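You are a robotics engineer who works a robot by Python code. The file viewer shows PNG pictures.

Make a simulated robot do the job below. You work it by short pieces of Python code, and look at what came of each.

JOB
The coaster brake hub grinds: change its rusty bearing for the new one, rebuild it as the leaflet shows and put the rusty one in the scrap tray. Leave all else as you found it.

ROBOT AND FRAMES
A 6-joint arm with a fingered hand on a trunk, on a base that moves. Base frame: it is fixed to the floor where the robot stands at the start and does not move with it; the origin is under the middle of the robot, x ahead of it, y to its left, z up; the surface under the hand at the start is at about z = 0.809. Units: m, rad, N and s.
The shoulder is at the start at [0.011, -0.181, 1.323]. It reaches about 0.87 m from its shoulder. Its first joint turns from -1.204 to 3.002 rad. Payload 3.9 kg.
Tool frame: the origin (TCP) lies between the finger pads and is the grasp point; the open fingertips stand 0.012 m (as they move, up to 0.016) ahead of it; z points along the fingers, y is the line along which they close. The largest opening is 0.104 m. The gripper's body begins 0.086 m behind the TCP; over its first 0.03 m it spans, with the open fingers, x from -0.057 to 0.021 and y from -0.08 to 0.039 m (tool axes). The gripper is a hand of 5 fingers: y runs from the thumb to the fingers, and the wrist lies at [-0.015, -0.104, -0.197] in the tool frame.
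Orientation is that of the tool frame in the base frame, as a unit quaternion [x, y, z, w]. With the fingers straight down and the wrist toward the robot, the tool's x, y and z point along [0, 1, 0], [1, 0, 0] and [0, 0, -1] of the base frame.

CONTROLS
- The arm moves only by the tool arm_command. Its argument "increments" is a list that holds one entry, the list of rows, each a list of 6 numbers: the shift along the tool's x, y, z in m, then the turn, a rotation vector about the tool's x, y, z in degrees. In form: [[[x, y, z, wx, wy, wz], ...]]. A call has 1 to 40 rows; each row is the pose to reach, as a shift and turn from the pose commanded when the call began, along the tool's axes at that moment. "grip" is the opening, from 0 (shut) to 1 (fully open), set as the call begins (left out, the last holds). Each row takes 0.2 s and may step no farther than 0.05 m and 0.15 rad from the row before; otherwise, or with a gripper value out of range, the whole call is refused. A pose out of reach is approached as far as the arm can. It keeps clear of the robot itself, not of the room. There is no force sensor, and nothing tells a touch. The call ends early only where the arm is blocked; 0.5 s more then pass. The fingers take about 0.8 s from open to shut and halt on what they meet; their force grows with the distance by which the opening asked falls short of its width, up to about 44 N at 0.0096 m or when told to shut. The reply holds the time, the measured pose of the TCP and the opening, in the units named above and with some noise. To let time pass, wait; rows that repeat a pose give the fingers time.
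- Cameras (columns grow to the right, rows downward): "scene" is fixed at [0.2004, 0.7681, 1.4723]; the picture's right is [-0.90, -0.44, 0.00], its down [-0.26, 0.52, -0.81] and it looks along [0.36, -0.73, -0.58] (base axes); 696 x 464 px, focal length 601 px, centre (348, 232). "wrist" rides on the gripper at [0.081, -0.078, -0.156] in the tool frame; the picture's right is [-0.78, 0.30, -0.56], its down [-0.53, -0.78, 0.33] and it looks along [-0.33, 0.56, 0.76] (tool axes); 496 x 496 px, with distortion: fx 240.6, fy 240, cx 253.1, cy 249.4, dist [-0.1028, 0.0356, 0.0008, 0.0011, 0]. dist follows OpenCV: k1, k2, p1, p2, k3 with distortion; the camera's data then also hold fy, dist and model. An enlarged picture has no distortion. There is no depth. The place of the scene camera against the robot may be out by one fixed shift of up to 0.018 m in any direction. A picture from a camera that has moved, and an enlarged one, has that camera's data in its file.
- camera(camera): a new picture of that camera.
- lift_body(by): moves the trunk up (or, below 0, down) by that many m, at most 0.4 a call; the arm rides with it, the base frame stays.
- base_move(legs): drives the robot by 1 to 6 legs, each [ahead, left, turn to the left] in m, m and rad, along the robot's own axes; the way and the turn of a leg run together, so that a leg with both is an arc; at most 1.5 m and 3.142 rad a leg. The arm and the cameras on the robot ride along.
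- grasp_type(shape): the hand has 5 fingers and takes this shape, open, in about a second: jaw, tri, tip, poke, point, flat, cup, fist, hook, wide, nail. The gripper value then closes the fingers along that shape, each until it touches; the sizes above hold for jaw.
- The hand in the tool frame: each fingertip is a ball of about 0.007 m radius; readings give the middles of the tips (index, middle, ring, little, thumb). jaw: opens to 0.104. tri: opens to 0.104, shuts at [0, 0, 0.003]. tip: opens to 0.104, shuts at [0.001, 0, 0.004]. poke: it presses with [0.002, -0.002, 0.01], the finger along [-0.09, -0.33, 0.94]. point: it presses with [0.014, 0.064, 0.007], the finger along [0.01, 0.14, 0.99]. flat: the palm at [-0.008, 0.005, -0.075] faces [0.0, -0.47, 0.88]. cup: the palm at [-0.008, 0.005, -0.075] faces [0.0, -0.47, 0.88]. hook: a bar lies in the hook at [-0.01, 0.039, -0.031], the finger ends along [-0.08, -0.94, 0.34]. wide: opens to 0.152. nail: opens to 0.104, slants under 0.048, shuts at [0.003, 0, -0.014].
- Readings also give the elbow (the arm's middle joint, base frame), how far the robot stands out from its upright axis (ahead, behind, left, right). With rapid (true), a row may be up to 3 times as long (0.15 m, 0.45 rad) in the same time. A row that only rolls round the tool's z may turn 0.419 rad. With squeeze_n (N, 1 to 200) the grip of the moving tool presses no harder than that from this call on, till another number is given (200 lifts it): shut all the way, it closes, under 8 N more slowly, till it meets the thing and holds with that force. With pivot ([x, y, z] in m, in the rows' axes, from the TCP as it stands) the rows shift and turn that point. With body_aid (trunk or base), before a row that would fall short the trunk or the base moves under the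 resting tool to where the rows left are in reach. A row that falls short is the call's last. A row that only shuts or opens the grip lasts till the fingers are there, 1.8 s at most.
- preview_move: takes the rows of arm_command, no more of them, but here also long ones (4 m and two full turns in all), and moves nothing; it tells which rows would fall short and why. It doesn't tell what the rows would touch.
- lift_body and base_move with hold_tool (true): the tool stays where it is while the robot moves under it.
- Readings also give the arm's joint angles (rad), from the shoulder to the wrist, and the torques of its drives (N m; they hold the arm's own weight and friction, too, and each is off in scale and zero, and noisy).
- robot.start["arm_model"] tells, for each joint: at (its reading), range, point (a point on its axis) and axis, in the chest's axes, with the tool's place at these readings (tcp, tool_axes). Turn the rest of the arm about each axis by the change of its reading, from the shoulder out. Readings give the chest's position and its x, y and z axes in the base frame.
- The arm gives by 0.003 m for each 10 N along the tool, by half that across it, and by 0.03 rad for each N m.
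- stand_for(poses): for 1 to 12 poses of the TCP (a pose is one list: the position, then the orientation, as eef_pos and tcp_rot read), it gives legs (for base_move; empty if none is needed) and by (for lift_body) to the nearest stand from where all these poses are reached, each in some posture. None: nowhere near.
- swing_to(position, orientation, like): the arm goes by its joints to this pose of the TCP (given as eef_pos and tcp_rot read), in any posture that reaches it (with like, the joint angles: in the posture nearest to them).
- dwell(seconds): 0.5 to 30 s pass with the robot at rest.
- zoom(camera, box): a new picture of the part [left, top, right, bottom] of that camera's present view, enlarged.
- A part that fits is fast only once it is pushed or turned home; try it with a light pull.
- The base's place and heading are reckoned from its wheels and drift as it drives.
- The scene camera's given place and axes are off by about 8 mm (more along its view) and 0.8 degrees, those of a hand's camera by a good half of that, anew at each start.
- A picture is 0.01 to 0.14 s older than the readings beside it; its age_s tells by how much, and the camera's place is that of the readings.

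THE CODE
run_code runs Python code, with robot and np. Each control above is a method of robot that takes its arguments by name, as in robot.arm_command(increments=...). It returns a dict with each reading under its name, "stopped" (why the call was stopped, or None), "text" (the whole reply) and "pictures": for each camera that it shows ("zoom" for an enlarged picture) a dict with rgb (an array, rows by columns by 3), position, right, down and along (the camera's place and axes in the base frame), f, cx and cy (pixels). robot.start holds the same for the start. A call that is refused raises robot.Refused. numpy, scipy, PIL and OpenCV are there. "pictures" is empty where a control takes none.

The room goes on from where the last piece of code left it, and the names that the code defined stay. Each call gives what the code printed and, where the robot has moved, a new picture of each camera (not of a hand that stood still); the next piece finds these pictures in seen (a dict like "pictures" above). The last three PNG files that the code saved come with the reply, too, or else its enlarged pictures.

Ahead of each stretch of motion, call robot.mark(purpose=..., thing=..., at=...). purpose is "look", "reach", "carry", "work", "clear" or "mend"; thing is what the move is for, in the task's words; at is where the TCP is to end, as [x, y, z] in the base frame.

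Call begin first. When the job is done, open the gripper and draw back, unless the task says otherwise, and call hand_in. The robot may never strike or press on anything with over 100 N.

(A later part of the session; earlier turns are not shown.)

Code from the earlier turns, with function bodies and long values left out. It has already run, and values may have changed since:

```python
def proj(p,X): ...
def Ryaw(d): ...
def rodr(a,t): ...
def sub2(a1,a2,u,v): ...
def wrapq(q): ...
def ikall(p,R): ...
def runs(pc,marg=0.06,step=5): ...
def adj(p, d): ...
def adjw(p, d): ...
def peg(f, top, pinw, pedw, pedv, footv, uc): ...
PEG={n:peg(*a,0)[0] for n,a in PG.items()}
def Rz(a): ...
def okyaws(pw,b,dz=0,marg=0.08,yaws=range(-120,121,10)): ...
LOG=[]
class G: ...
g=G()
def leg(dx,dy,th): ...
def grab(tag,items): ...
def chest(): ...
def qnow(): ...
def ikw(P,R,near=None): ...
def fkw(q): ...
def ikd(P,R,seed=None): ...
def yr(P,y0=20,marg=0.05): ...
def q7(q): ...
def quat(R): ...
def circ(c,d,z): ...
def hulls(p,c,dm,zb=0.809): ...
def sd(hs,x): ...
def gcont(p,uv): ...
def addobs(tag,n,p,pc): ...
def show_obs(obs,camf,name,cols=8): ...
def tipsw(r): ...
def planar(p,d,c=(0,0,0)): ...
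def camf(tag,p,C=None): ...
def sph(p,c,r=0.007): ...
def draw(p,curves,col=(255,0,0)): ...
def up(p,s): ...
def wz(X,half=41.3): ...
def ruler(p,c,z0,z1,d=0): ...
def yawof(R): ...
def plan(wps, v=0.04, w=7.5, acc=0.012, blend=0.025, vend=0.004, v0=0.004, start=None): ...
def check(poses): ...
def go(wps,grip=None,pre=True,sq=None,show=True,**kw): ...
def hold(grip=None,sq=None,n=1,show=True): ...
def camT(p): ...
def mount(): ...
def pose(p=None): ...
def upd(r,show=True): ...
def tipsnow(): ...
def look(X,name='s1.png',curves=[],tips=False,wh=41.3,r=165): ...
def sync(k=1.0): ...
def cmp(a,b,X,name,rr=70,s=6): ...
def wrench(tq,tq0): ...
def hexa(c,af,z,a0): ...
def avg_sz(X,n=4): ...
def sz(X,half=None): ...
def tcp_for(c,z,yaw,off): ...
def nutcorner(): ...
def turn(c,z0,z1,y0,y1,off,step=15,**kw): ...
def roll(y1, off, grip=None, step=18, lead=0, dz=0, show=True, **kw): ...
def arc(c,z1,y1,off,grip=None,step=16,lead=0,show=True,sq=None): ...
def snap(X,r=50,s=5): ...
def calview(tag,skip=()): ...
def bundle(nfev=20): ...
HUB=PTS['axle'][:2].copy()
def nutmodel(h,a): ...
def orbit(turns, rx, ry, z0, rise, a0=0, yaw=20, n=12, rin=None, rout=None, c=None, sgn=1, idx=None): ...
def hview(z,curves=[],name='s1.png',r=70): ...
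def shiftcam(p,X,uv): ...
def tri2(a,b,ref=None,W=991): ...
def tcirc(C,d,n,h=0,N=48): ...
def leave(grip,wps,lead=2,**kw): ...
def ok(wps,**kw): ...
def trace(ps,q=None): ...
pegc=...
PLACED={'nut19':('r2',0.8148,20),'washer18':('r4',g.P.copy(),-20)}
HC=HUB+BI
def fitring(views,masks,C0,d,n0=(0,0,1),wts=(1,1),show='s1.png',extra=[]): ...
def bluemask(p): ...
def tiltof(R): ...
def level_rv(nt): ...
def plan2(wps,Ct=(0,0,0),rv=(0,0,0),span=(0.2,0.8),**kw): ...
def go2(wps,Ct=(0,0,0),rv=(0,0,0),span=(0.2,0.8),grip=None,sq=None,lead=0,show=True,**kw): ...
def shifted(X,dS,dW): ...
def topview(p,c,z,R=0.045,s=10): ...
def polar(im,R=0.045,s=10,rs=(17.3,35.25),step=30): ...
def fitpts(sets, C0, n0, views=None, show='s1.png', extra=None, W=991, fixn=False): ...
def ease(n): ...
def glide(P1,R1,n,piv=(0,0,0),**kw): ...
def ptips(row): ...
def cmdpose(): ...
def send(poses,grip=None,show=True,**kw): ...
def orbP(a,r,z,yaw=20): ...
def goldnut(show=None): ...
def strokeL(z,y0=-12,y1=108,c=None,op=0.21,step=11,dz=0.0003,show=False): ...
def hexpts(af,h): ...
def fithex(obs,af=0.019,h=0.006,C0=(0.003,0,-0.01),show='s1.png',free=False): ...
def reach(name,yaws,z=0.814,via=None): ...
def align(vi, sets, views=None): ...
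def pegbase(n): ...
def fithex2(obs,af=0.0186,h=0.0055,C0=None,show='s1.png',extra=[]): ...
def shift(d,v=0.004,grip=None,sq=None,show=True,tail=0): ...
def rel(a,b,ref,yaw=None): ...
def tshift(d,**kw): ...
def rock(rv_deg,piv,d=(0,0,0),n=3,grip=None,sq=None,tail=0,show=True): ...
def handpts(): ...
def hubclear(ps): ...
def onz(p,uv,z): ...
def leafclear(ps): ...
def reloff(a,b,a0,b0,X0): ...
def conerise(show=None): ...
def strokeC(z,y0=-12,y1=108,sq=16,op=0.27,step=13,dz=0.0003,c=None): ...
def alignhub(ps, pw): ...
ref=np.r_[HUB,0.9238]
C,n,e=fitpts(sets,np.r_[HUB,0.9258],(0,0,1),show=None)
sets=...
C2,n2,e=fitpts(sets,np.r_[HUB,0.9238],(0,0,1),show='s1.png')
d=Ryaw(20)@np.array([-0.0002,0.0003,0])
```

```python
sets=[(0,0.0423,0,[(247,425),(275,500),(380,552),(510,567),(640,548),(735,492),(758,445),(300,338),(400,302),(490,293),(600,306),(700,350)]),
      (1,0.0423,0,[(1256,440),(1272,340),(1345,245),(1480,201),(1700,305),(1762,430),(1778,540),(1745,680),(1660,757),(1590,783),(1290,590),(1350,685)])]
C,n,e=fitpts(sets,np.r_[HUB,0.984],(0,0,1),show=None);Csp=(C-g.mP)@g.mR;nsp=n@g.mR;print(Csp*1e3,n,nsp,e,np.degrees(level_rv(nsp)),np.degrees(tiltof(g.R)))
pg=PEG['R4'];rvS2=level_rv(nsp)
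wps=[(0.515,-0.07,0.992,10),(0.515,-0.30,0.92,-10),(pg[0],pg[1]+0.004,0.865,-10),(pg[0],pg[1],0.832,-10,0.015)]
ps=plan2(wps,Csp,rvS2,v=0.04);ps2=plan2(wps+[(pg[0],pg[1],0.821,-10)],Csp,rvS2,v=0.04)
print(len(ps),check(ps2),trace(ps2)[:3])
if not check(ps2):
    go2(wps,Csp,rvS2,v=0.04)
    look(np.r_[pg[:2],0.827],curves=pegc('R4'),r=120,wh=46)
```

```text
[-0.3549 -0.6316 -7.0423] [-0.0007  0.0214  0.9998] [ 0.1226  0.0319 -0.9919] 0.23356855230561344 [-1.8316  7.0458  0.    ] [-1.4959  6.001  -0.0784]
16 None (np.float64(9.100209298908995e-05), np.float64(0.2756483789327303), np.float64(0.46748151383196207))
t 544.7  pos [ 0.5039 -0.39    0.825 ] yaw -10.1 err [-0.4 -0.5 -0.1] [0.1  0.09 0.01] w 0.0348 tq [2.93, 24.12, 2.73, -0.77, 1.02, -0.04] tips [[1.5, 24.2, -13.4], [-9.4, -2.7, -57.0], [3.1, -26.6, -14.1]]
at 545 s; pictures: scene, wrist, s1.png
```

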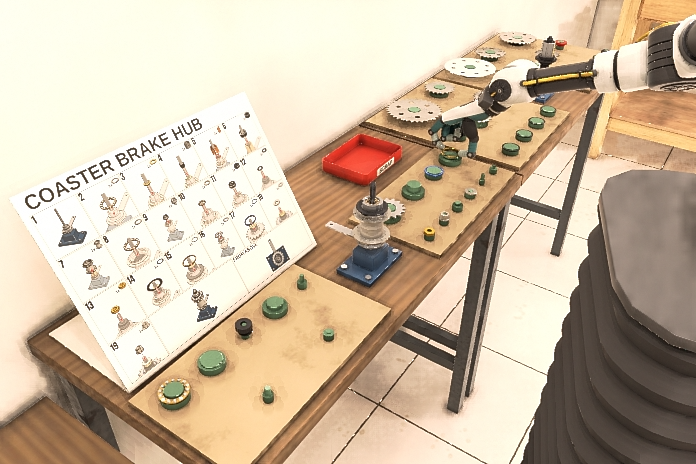

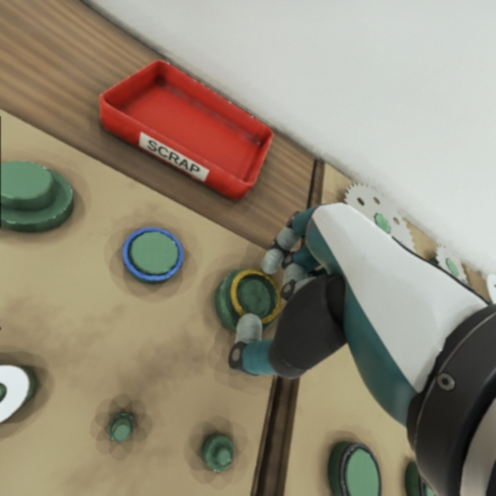

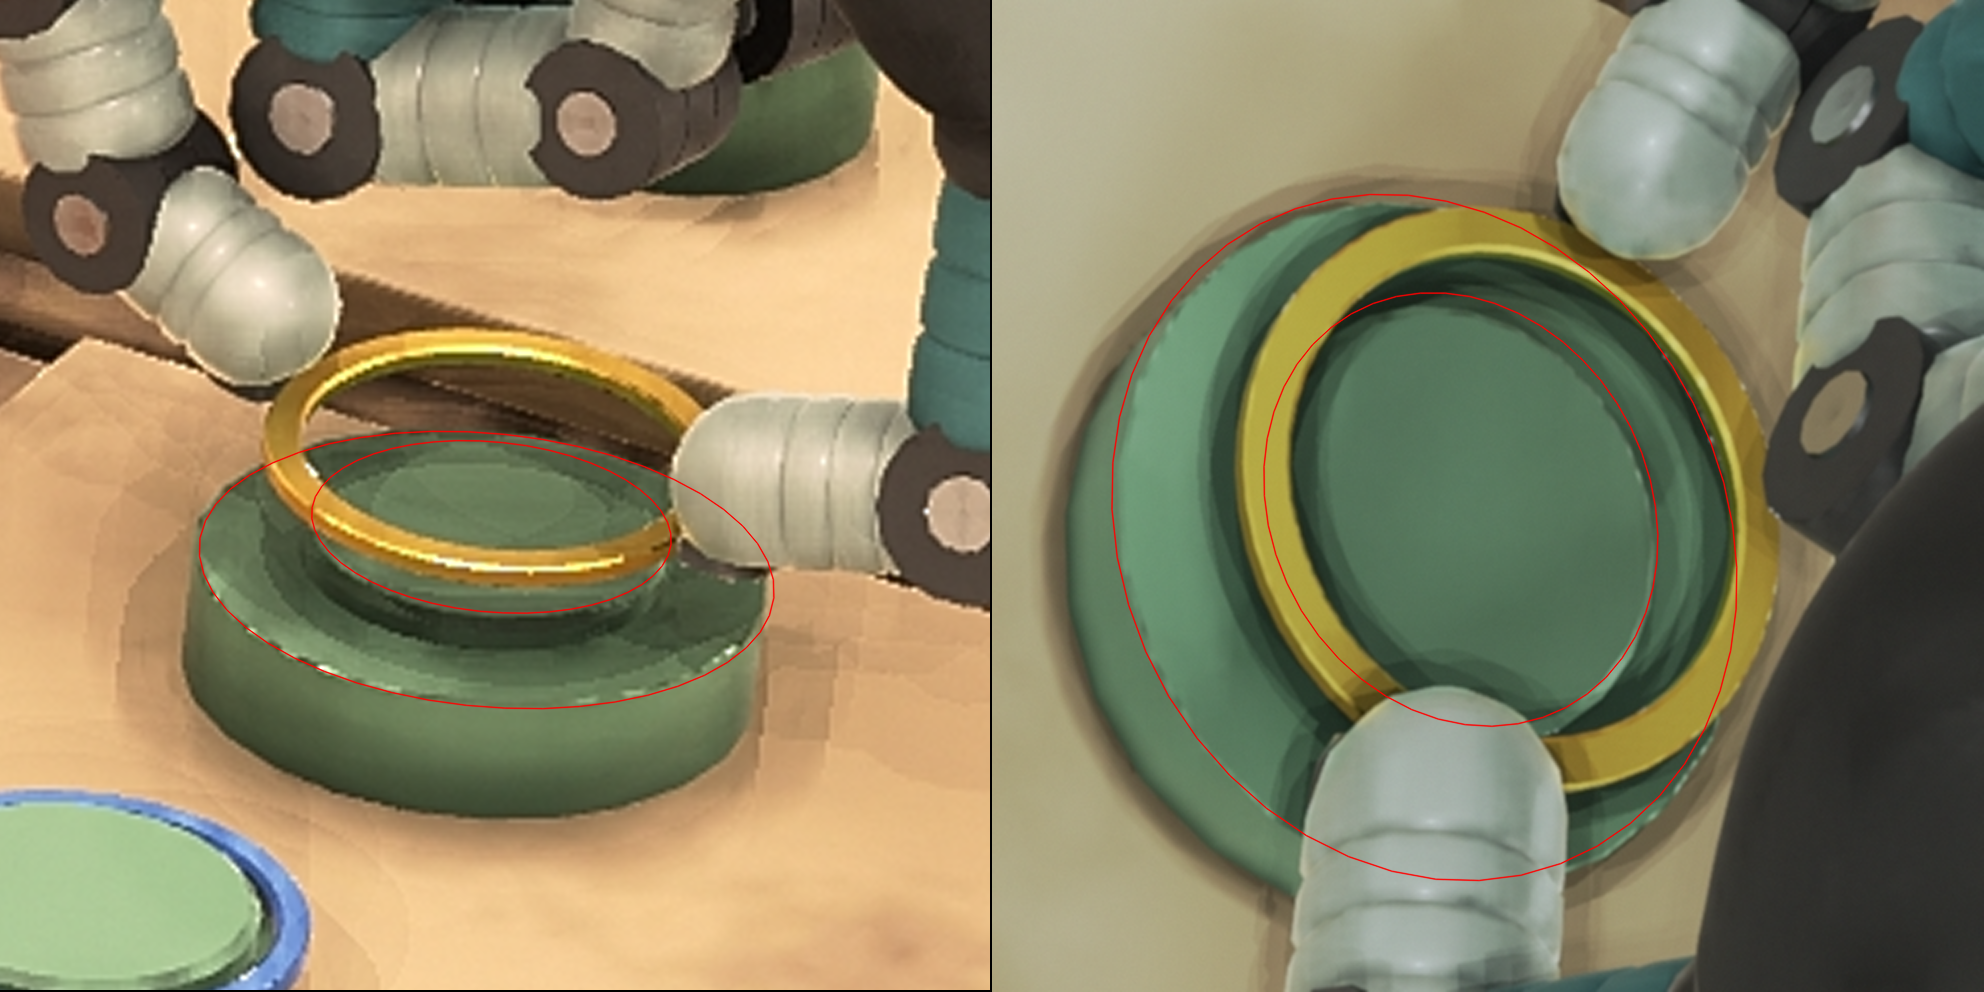

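```python
align(0,[(pegc('R4')[1],[(198,540),(245,630),(330,673),(450,698),(590,701),(700,672),(740,645),(765,590),(230,480)])])
align(1,[(pegc('R4')[1],[(1118,470),(1135,360),(1200,275),(1330,208),(1130,600),(1185,715),(1280,822),(1600,858),(1670,805),(1712,740)])])
sets=[(0,0.0423,0,[(264,435),(285,490),(360,540),(450,563),(530,571),(630,560),(330,352),(420,328),(520,328),(620,350),(690,392)]),
      (1,0.0423,0,[(1243,450),(1262,350),(1335,255),(1480,207),(1690,305),(1755,420),(1780,540),(1748,680),(1660,760),(1580,788),(1275,590),(1340,690)])]
C,n,e=fitpts(sets,np.r_[pg[:2],0.832],(0,0,1),show='s1.png');print(((C-pg)*1e3).round(1),n.round(3),e)
```

```text
view 0 shift px [-6.4 -3.3] rms 2.1
view 1 shift px [6.6 7.8] rms 4.4
[-0.2 -0.2  7.7] [-0.009  0.052  0.999] 0.16223609005871742
at 545 s; pictures: s1.png
```

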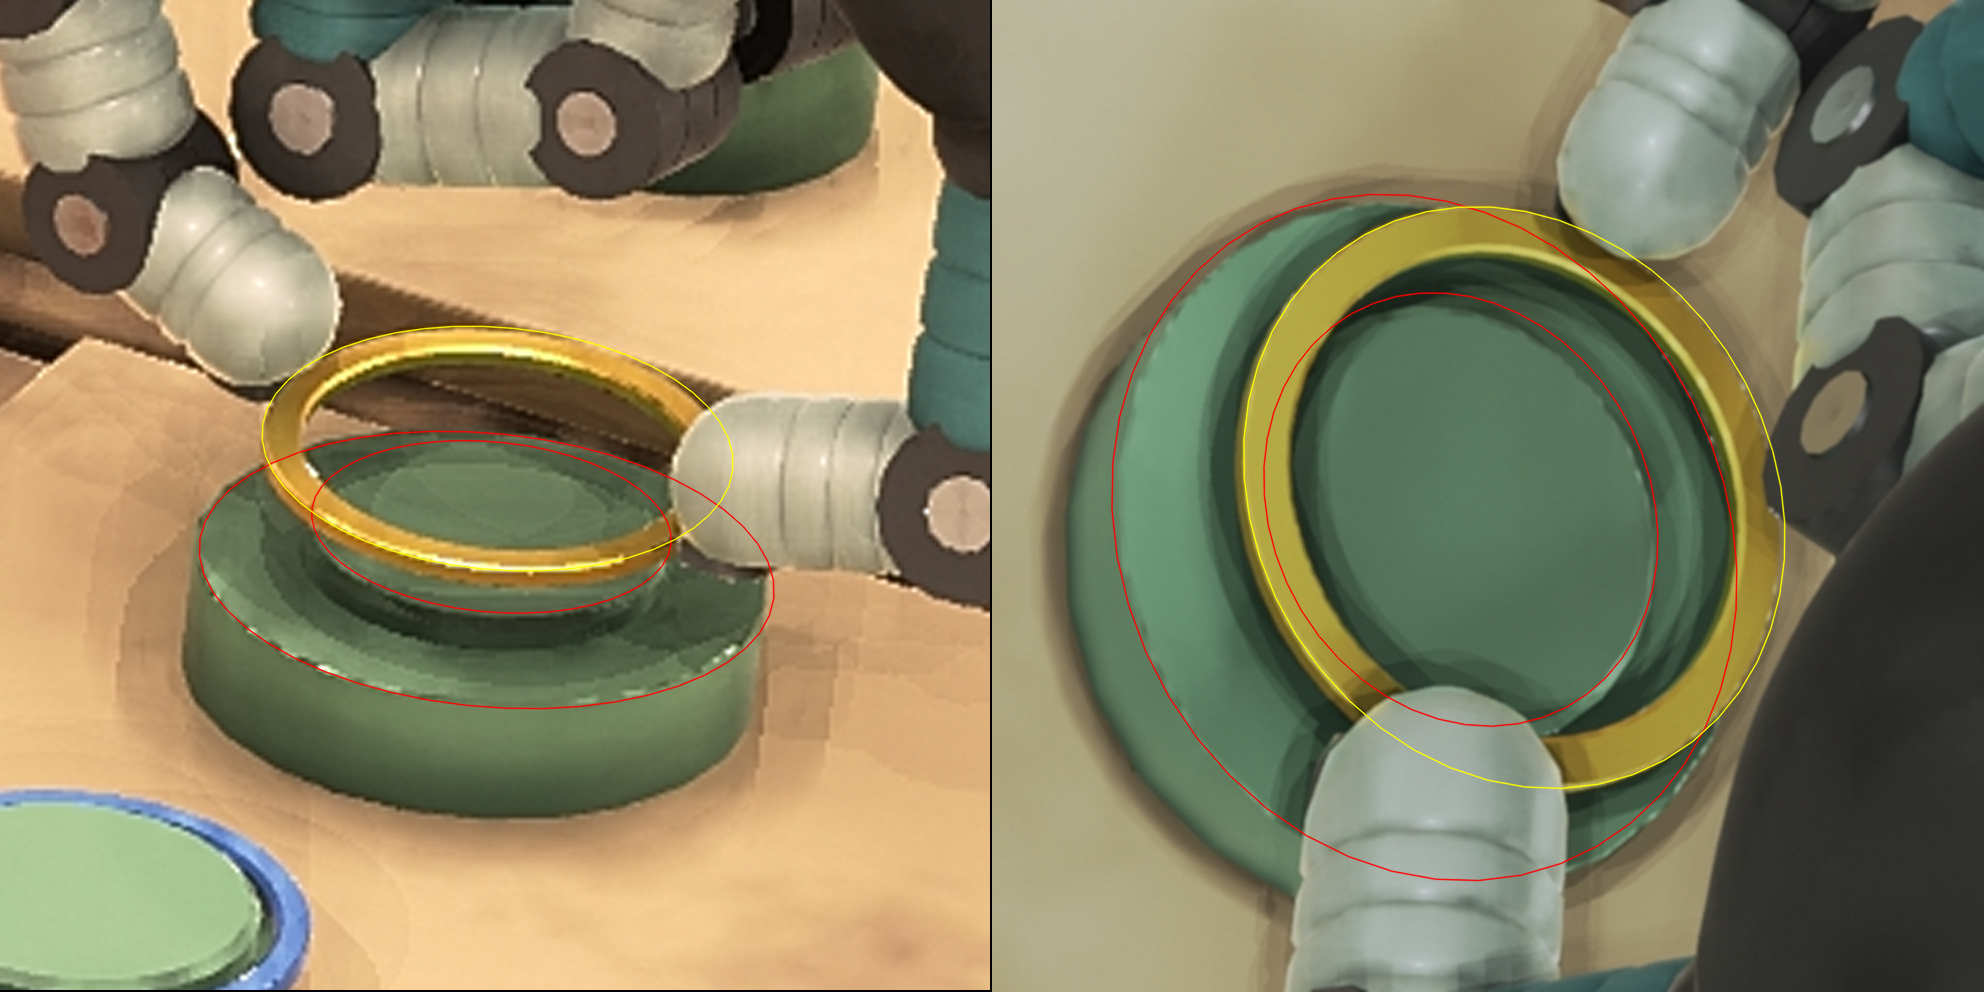

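```python
shift([0.0001,0.0001,-0.0100],0.003)
PLACED['spacer15']=('R4',g.P.copy(),-10,g.R.copy())
robot.mark(purpose="clear",thing="spacer",at=[float(pg[0]),float(pg[1]),0.87])
hold(0.42)
look(np.r_[pg[:2],0.827],r=120,wh=46)
print(type(LOG),len(LOG),type(LOG[0]))
L=[x if isinstance(x,dict) else x[-1] for x in LOG]
print([k for k in g.r.keys()])
```

```text
t 546.0  pos [ 0.5033 -0.3897  0.8145] yaw -10.1 err [-1.  -0.3 -0.6] [0.22 0.17 0.05] w 0.0348 tq [3.08, 23.46, 2.53, -0.61, 0.75, -0.11] tips [[1.5, 24.2, -13.4], [-9.4, -2.7, -57.0], [3.1, -27.6, -15.8]]
t 547.2  pos [ 0.5034 -0.3897  0.8149] yaw -10.1 err [-0.9 -0.3 -0.2] [0.21 0.23 0.06] w 0.0427 tq [2.88, 23.11, 2.09, -0.5, 0.35, -0.11] tips [[0.8, 29.2, -13.5], [-9.4, -2.7, -57.0], [1.7, -31.3, -14.2]]
<class 'list'> 282 <class 'dict'>
['stopped', 'text', 'time_s', 'eef_pos', 'tcp_rot', 'gripper_width', 'shape', 'fingertips', 'joint angles', 'joint torques', 'elbow', "joints allow a turn about the tool's z of", 'trunk travel left (down, up)', 'robot x, y, heading', 'stands out', 'chest position', 'chest axes', 'pictures']
at 547 s; pictures: scene, wrist, s1.png
```

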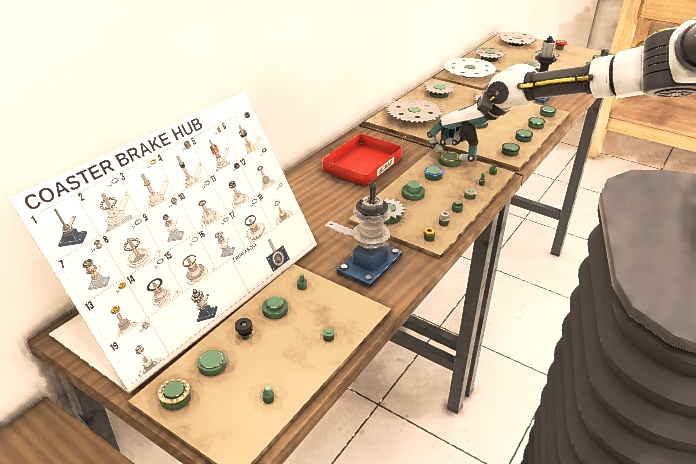

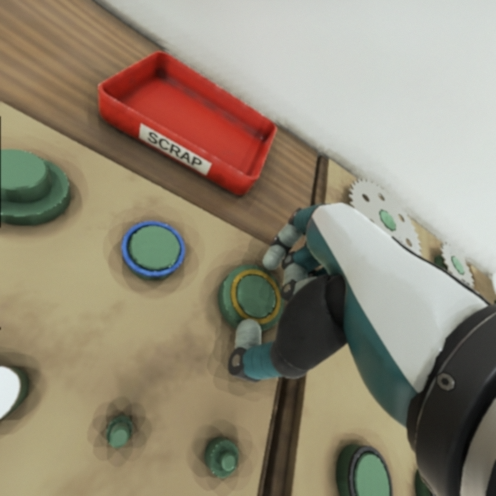

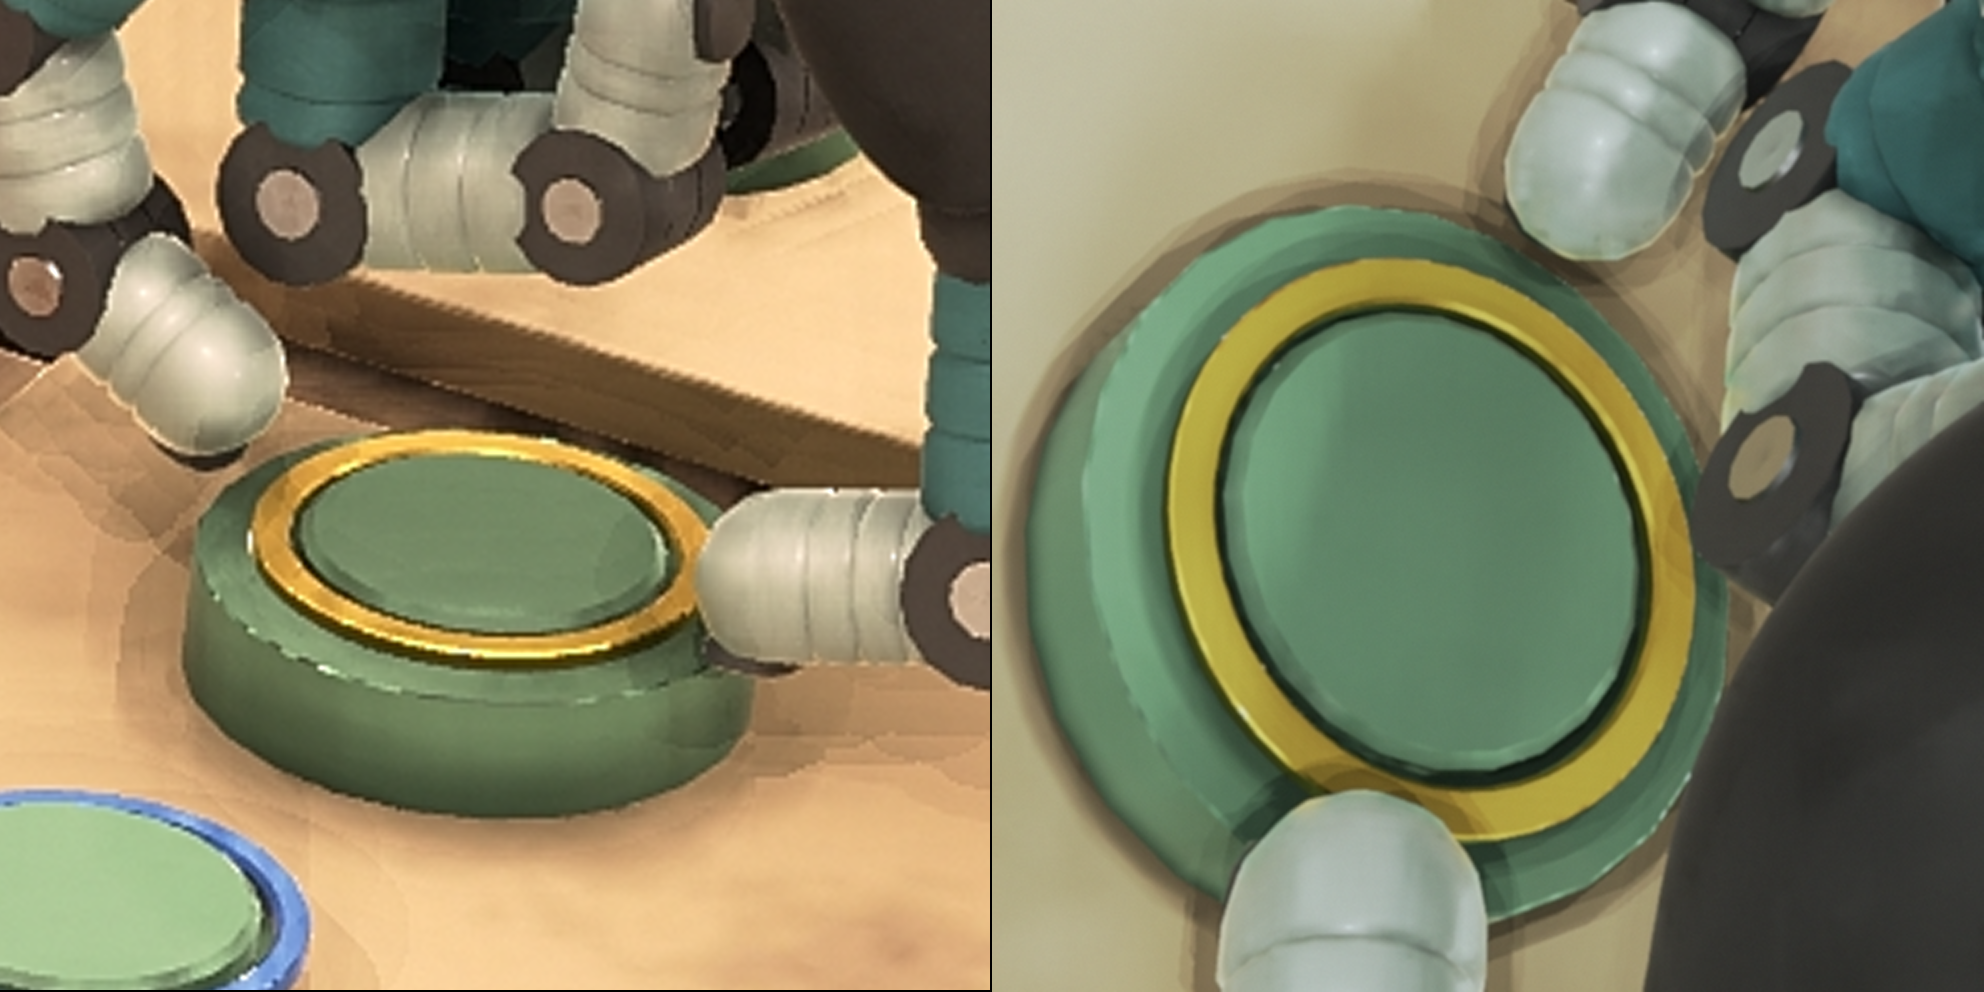

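```python
seenw=[]
for r in L:
    try:
        if r.get('shape')=='nail' and r['gripper_width']>0.040:
            T=np.array(r['fingertips'])*1e3;seenw.append((round(r['gripper_width']*1e3,1),T[0].round(1).tolist(),T[4].round(1).tolist()))
    except Exception as e:pass
for s in sorted(seenw):print(s)
print(L[0].keys())
```

```text
(41.2, [1.2, 27.4, -14.2], [0.9, -28.7, -14.8])
(41.5, [2.0, 27.8, -13.5], [0.9, -28.7, -14.8])
(41.7, [1.7, 28.0, -14.1], [1.3, -28.8, -15.1])
(41.8, [1.7, 28.0, -14.1], [1.3, -28.8, -15.1])
(42.2, [1.3, 27.6, -14.9], [0.6, -29.4, -14.2])
(42.3, [0.4, 28.4, -14.5], [1.8, -28.9, -15.3])
(42.3, [0.4, 28.4, -14.5], [1.8, -28.9, -15.3])
(42.3, [1.3, 27.6, -14.9], [0.6, -29.4, -14.2])
(42.6, [0.6, 28.8, -13.7], [0.8, -29.5, -15.2])
(42.6, [0.8, 28.7, -13.5], [0.8, -29.5, -15.2])
(42.6, [0.8, 28.7, -13.5], [0.8, -29.5, -15.2])
(42.6, [0.8, 28.7, -13.5], [0.8, -29.5, -15.2])
(42.7, [0.8, 29.2, -13.5], [1.7, -31.3, -14.2])
(43.2, [1.1, 30.2, -14.1], [0.9, -28.8, -14.0])
(44.5, [0.8, 30.2, -14.3], [0.4, -31.4, -14.7])
(44.5, [0.8, 30.2, -14.3], [0.4, -31.4, -14.7])
(62.3, [-0.1, 38.3, -2.9], [0.0, -39.7, -3.9])
(73.2, [-0.3, 21.8, 4.4], [-0.5, -47.2, 3.7])
(75.2, [-0.9, 45.6, 3.5], [-0.2, -48.0, 3.2])
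(76.5, [0.3, 45.9, 3.9], [-0.2, -48.0, 3.2])
(77.6, [-0.4, 46.4, 3.8], [-0.5, -47.2, 3.7])
(77.9, [1.8, 50.8, 2.5], [-0.2, -48.0, 3.2])
(78.4, [-0.3, 50.6, 3.6], [-0.2, -48.0, 3.2])
(78.5, [-3.1, 54.6, 2.3], [-0.5, -47.2, 3.7])
(96.9, [0.2, 58.7, 2.2], [0.2, -59.0, 0.9])
(98.2, [-0.1, 59.2, 1.4], [-0.2, -58.4, 1.8])
(99.4, [-1.0, 58.1, 2.3], [0.1, -58.8, 2.2])
dict_keys(['stopped', 'time_s', 'eef_pos', 'tcp_rot', 'gripper_width', 'shape', 'fingertips', 'joint angles', 'joint torques', 'elbow', 'trunk travel left (down, up)', 'robot x, y, heading', 'stands out', 'chest position', 'chest axes'])
at 547 s; pictures: none, as the robot has not moved
```

```python
robot.mark(purpose="reach",thing="dust cap",at=[float(HUB[0]),float(HUB[1]),0.916])
Ck=np.array([0.0005,-0.0008,-0.0050]);rvK=np.radians([-1.0,6.5,0])
X0=g.P+g.R@Ck;HK=HC+Ryaw(20)[:2,:2]@np.array([0.0005,0.0008])
wps=[(X0[0],X0[1]+0.003,0.87,-10),(0.515,-0.30,0.925,-10),(0.515,-0.07,1.0,10),(HK[0],HK[1],0.992,20,0.03),(HK[0],HK[1],0.9285,20,0.012)]
ps=plan2(wps,Ck,rvK,v=0.045);print(len(ps),check(ps))
go2(wps,Ck,rvK,v=0.045,grip=0.495)
look(np.r_[HUB,0.926],r=165,wh=50)
```

```text
19 row 6, 7, 8, 9, 10, 17, 18, 19 (row 6: the arm can't take that pose from this posture; short by 0.044 m and 0.052 rad; another posture of the arm reaches the last pose; with body_aid the robot looks for a place from which the rows are in reach)
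PREVIEW row 6, 7, 8, 9, 10, 17, 18, 19 (row 6: the arm can't take that pose from this posture; short by 0.044 m and 0.052 rad; another posture of the arm reaches the last pose; with body_aid the robot looks for a place from which the rows are in reach) (np.float64(0.06753926717337548), np.float64(0.4127040917836108), np.float64(0.30230789605915054))
Traceback (most recent call last):
  File "code196", line 6, in <module>
    go2(wps,Ck,rvK,v=0.045,grip=0.495)
    ~~~^^^^^^^^^^^^^^^^^^^^^^^^^^^^^^^
  File "code115", line 15, in go2
    if c and 'row' in str(c)[:6]:print('PREVIEW',c,trace(ps)[:3]);raise RuntimeError('short')
                                                                  ^^^^^^^^^^^^^^^^^^^^^^^^^^^
RuntimeError: short
at 547 s; pictures: scene, wrist
```

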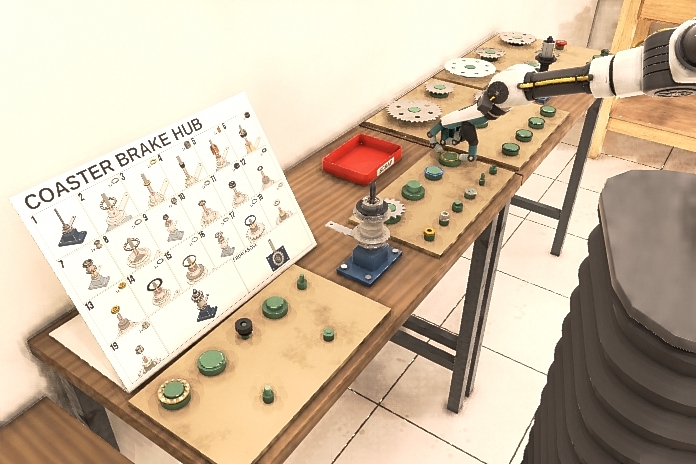

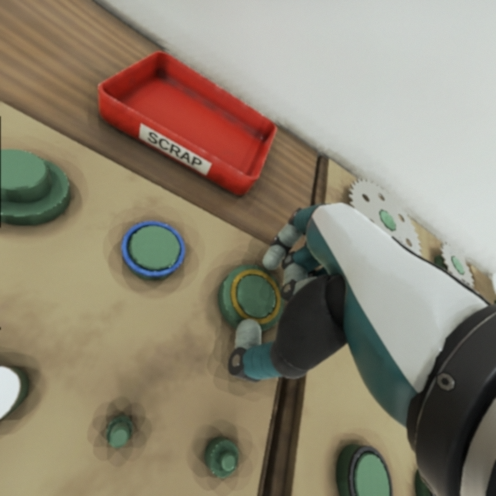

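```python
print(g.r['chest position'],L[-40]['chest position'],g.r['trunk travel left (down, up)'],g.r['joint angles'])
for xm in (0.525,0.535,0.55):
    wps=[(X0[0]+0.002,X0[1]+0.003,0.865,-10),(xm,-0.28,0.91,-10),(xm,-0.07,1.0,10),(HK[0],HK[1],0.992,20,0.03),(HK[0],HK[1],0.9285,20,0.012)]
    ps=plan2(wps,Ck,rvK,v=0.045);print(xm,len(ps),check(ps),trace(ps)[:3])
```

```text
[-0.0124, 0.1511, 1.322] [-0.0109, 0.1523, 1.3231] [-0.425, 0.032] [-0.143, 0.983, 0.0, 1.171, 1.211, -0.538, -0.017]
0.525 19 None (np.float64(7.995552022927931e-05), np.float64(0.25200912054622393), np.float64(0.49980774646224396))
0.535 19 None (np.float64(6.956646487418874e-05), np.float64(0.22097652389883948), np.float64(0.5114044251657925))
0.55 20 None (np.float64(7.600924952330225e-05), np.float64(0.18731688068608912), np.float64(0.5225856569297508))
at 547 s; pictures: scene, wrist
```

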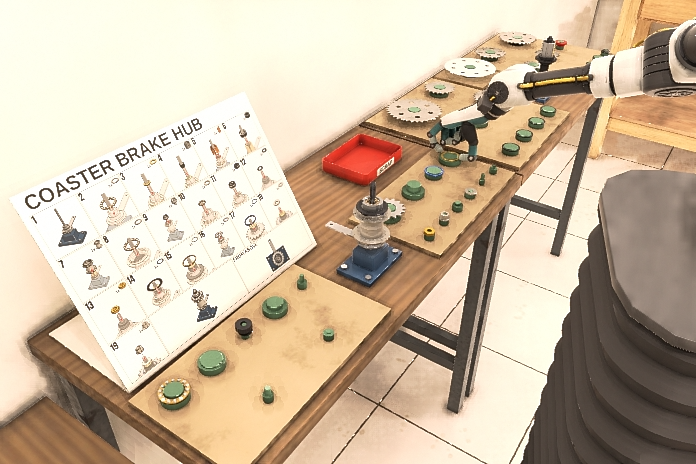

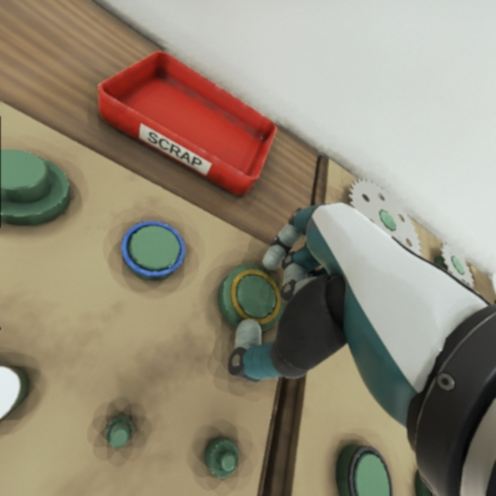

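```python
xm=0.532
wps=[(X0[0]+0.002,X0[1]+0.003,0.865,-10),(xm,-0.28,0.91,-10),(xm-0.005,-0.07,1.0,10),(HK[0],HK[1],0.992,20,0.03),(HK[0],HK[1],0.9285,20,0.012)]
go2(wps,Ck,rvK,v=0.045,grip=0.495)
look(np.r_[HUB,0.926],r=175,wh=50)
```

```text
t 551.4  pos [0.5122 0.017  0.9236] yaw 19.9 err [-1.9 -0.   0.1] [ 0.17 -0.06 -0.01] w 0.0507 tq [6.64, 5.53, 7.16, -0.55, 1.03, -0.09] tips [[-0.5, 33.3, -11.7], [-9.1, -4.0, -47.4], [0.0, -33.5, -12.5]]
at 551 s; pictures: scene, wrist, s1.png
```

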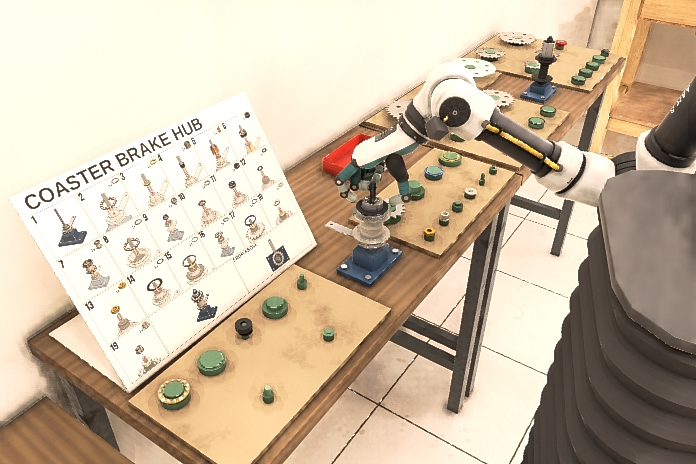

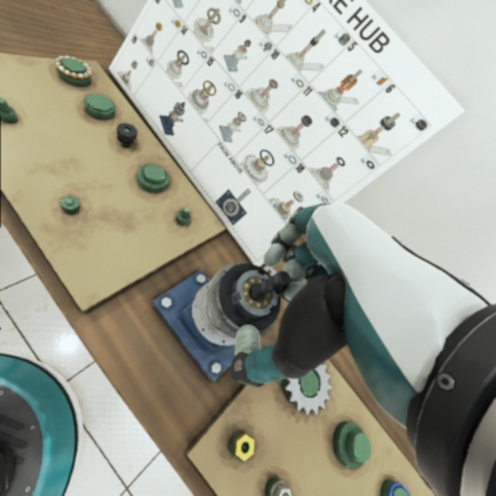

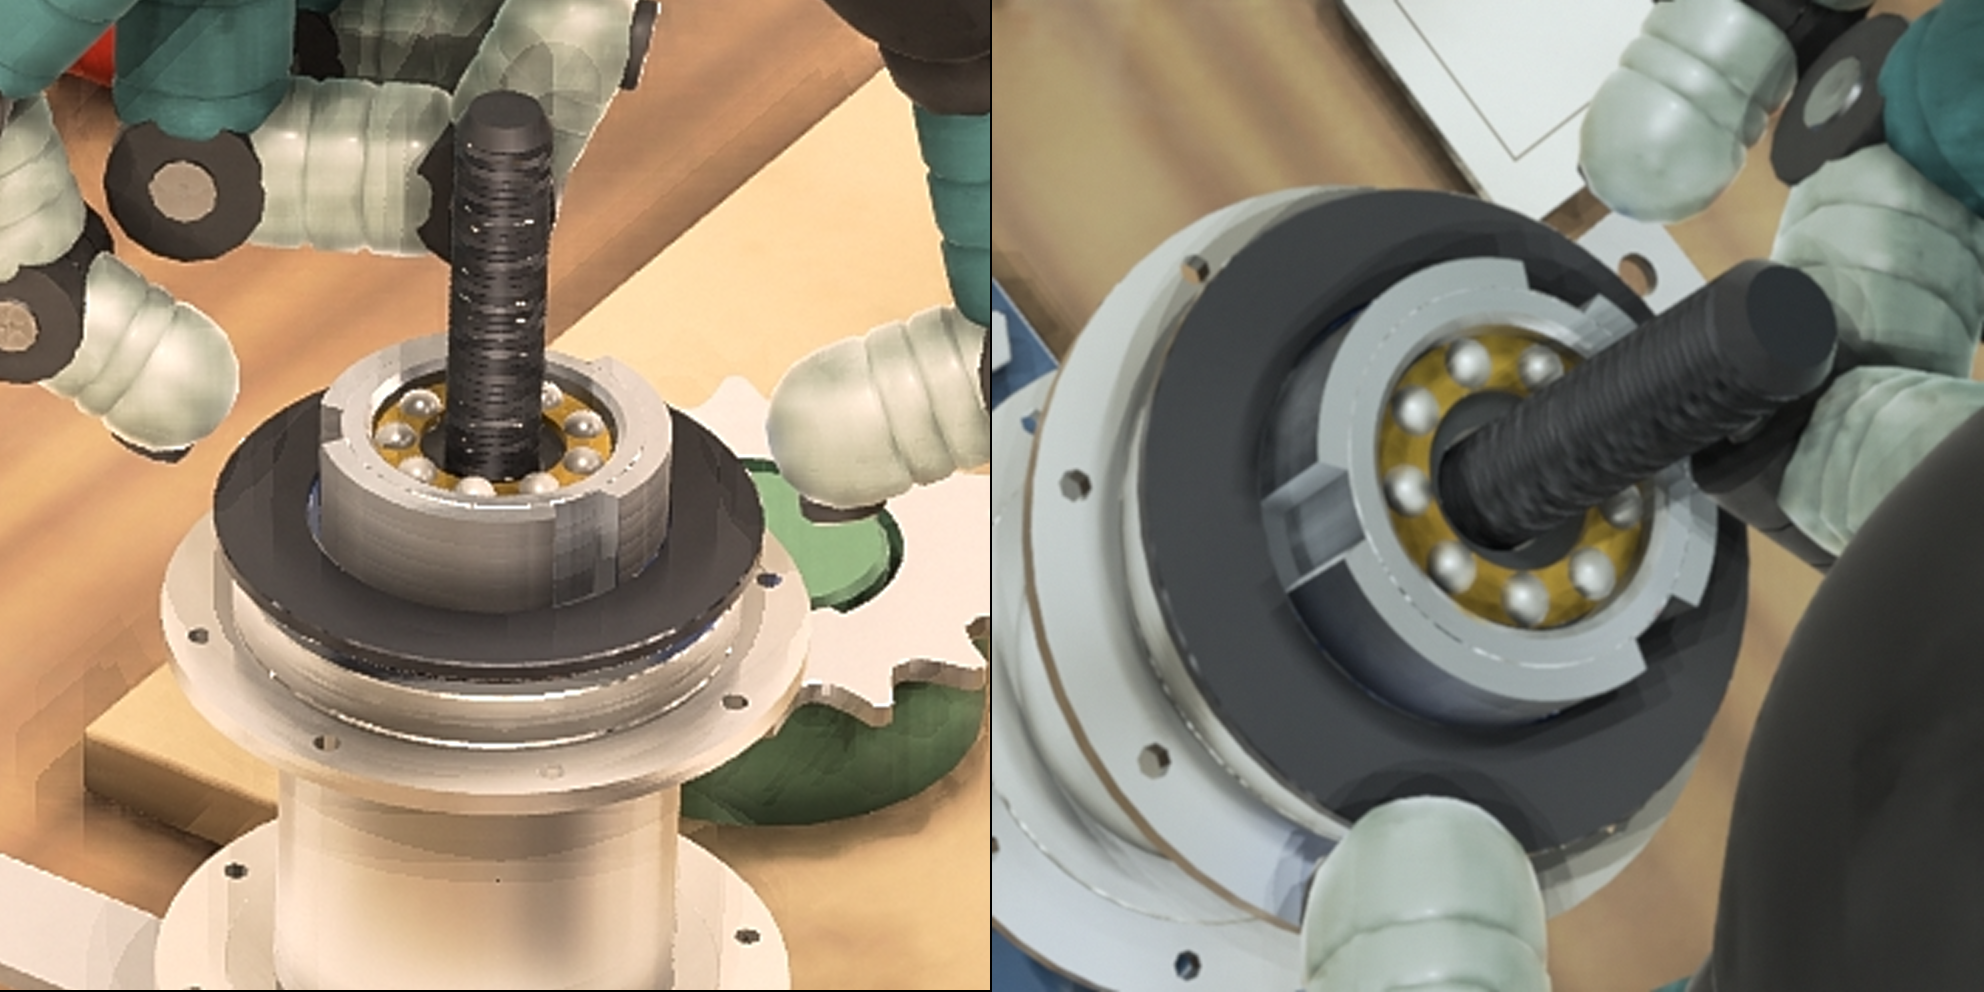

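```python
alignhub((504,111),(1790,314))
ref=np.r_[HUB,0.9237]
for nm,a,b in(('index',(166,380),(1662,140)),('thumb',(840,434),(1426,918))):print(nm,rel(a,b,ref))
sets=[(0,0.0538,0,[(213,500),(235,565),(330,635),(490,665),(640,648),(735,590),(765,525),(260,425),(720,440)]),
      (1,0.0538,0,[(1148,490),(1170,370),(1260,245),(1400,190),(1540,218),(1175,630),(1270,770),(1660,805),(1725,700),(1748,570)])]
C2,n2,e=fitpts(sets,np.r_[HUB,0.9238],(0,0,1),show=None);print('cap',((C2-ref)@Ryaw(20)*1e3).round(1),n2.round(3),e)
```

```text
shift [-5.5  0.7]
shift [-15.9  14. ]
index (array([ -2.3,  32.6, -12. ]), array([0.49, 0.49]))
thumb (array([ -2.8, -33.7, -10.5]), array([0.14, 0.14]))
cap [-0.6  0.2 -0.1] [-0.014 -0.004  1.   ] 0.28613314796989703
at 551 s; pictures: none, as the robot has not moved
```

```python
d=Ryaw(20)@np.array([0.0007,0.0006,0])
send([(g.P+d*min(1,h/0.003)-[0,0,h],g.R) for h in (0.0015,0.004,0.0062,0.0078)])
look(np.r_[HUB,0.926],name='s2.png',r=175,wh=50)
hold(0,5)
look(np.r_[HUB,0.926],r=175,wh=50)
```

```text
t 552.6  pos [0.5136 0.018  0.9183] yaw 19.9 err [-0.8  0.1  2.7] [ 0.22 -0.07 -0.03] w 0.0507 tq [5.94, 4.67, 6.81, -0.58, 1.03, -0.08] tips [[-0.5, 33.3, -11.7], [-9.1, -4.0, -47.4], [0.0, -33.5, -12.5]]
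t 553.8  pos [0.5134 0.0178 0.9181] yaw 19.9 err [-1.   0.   2.4] [ 0.22 -0.05 -0.04] w 0.0494 tq [6.23, 5.85, 7.06, -0.46, 1.24, -0.07] tips [[1.3, 30.1, -12.9], [-9.2, -3.5, -52.0], [1.1, -30.9, -13.8]]
at 554 s; pictures: scene, wrist, s2.png, s1.png
```

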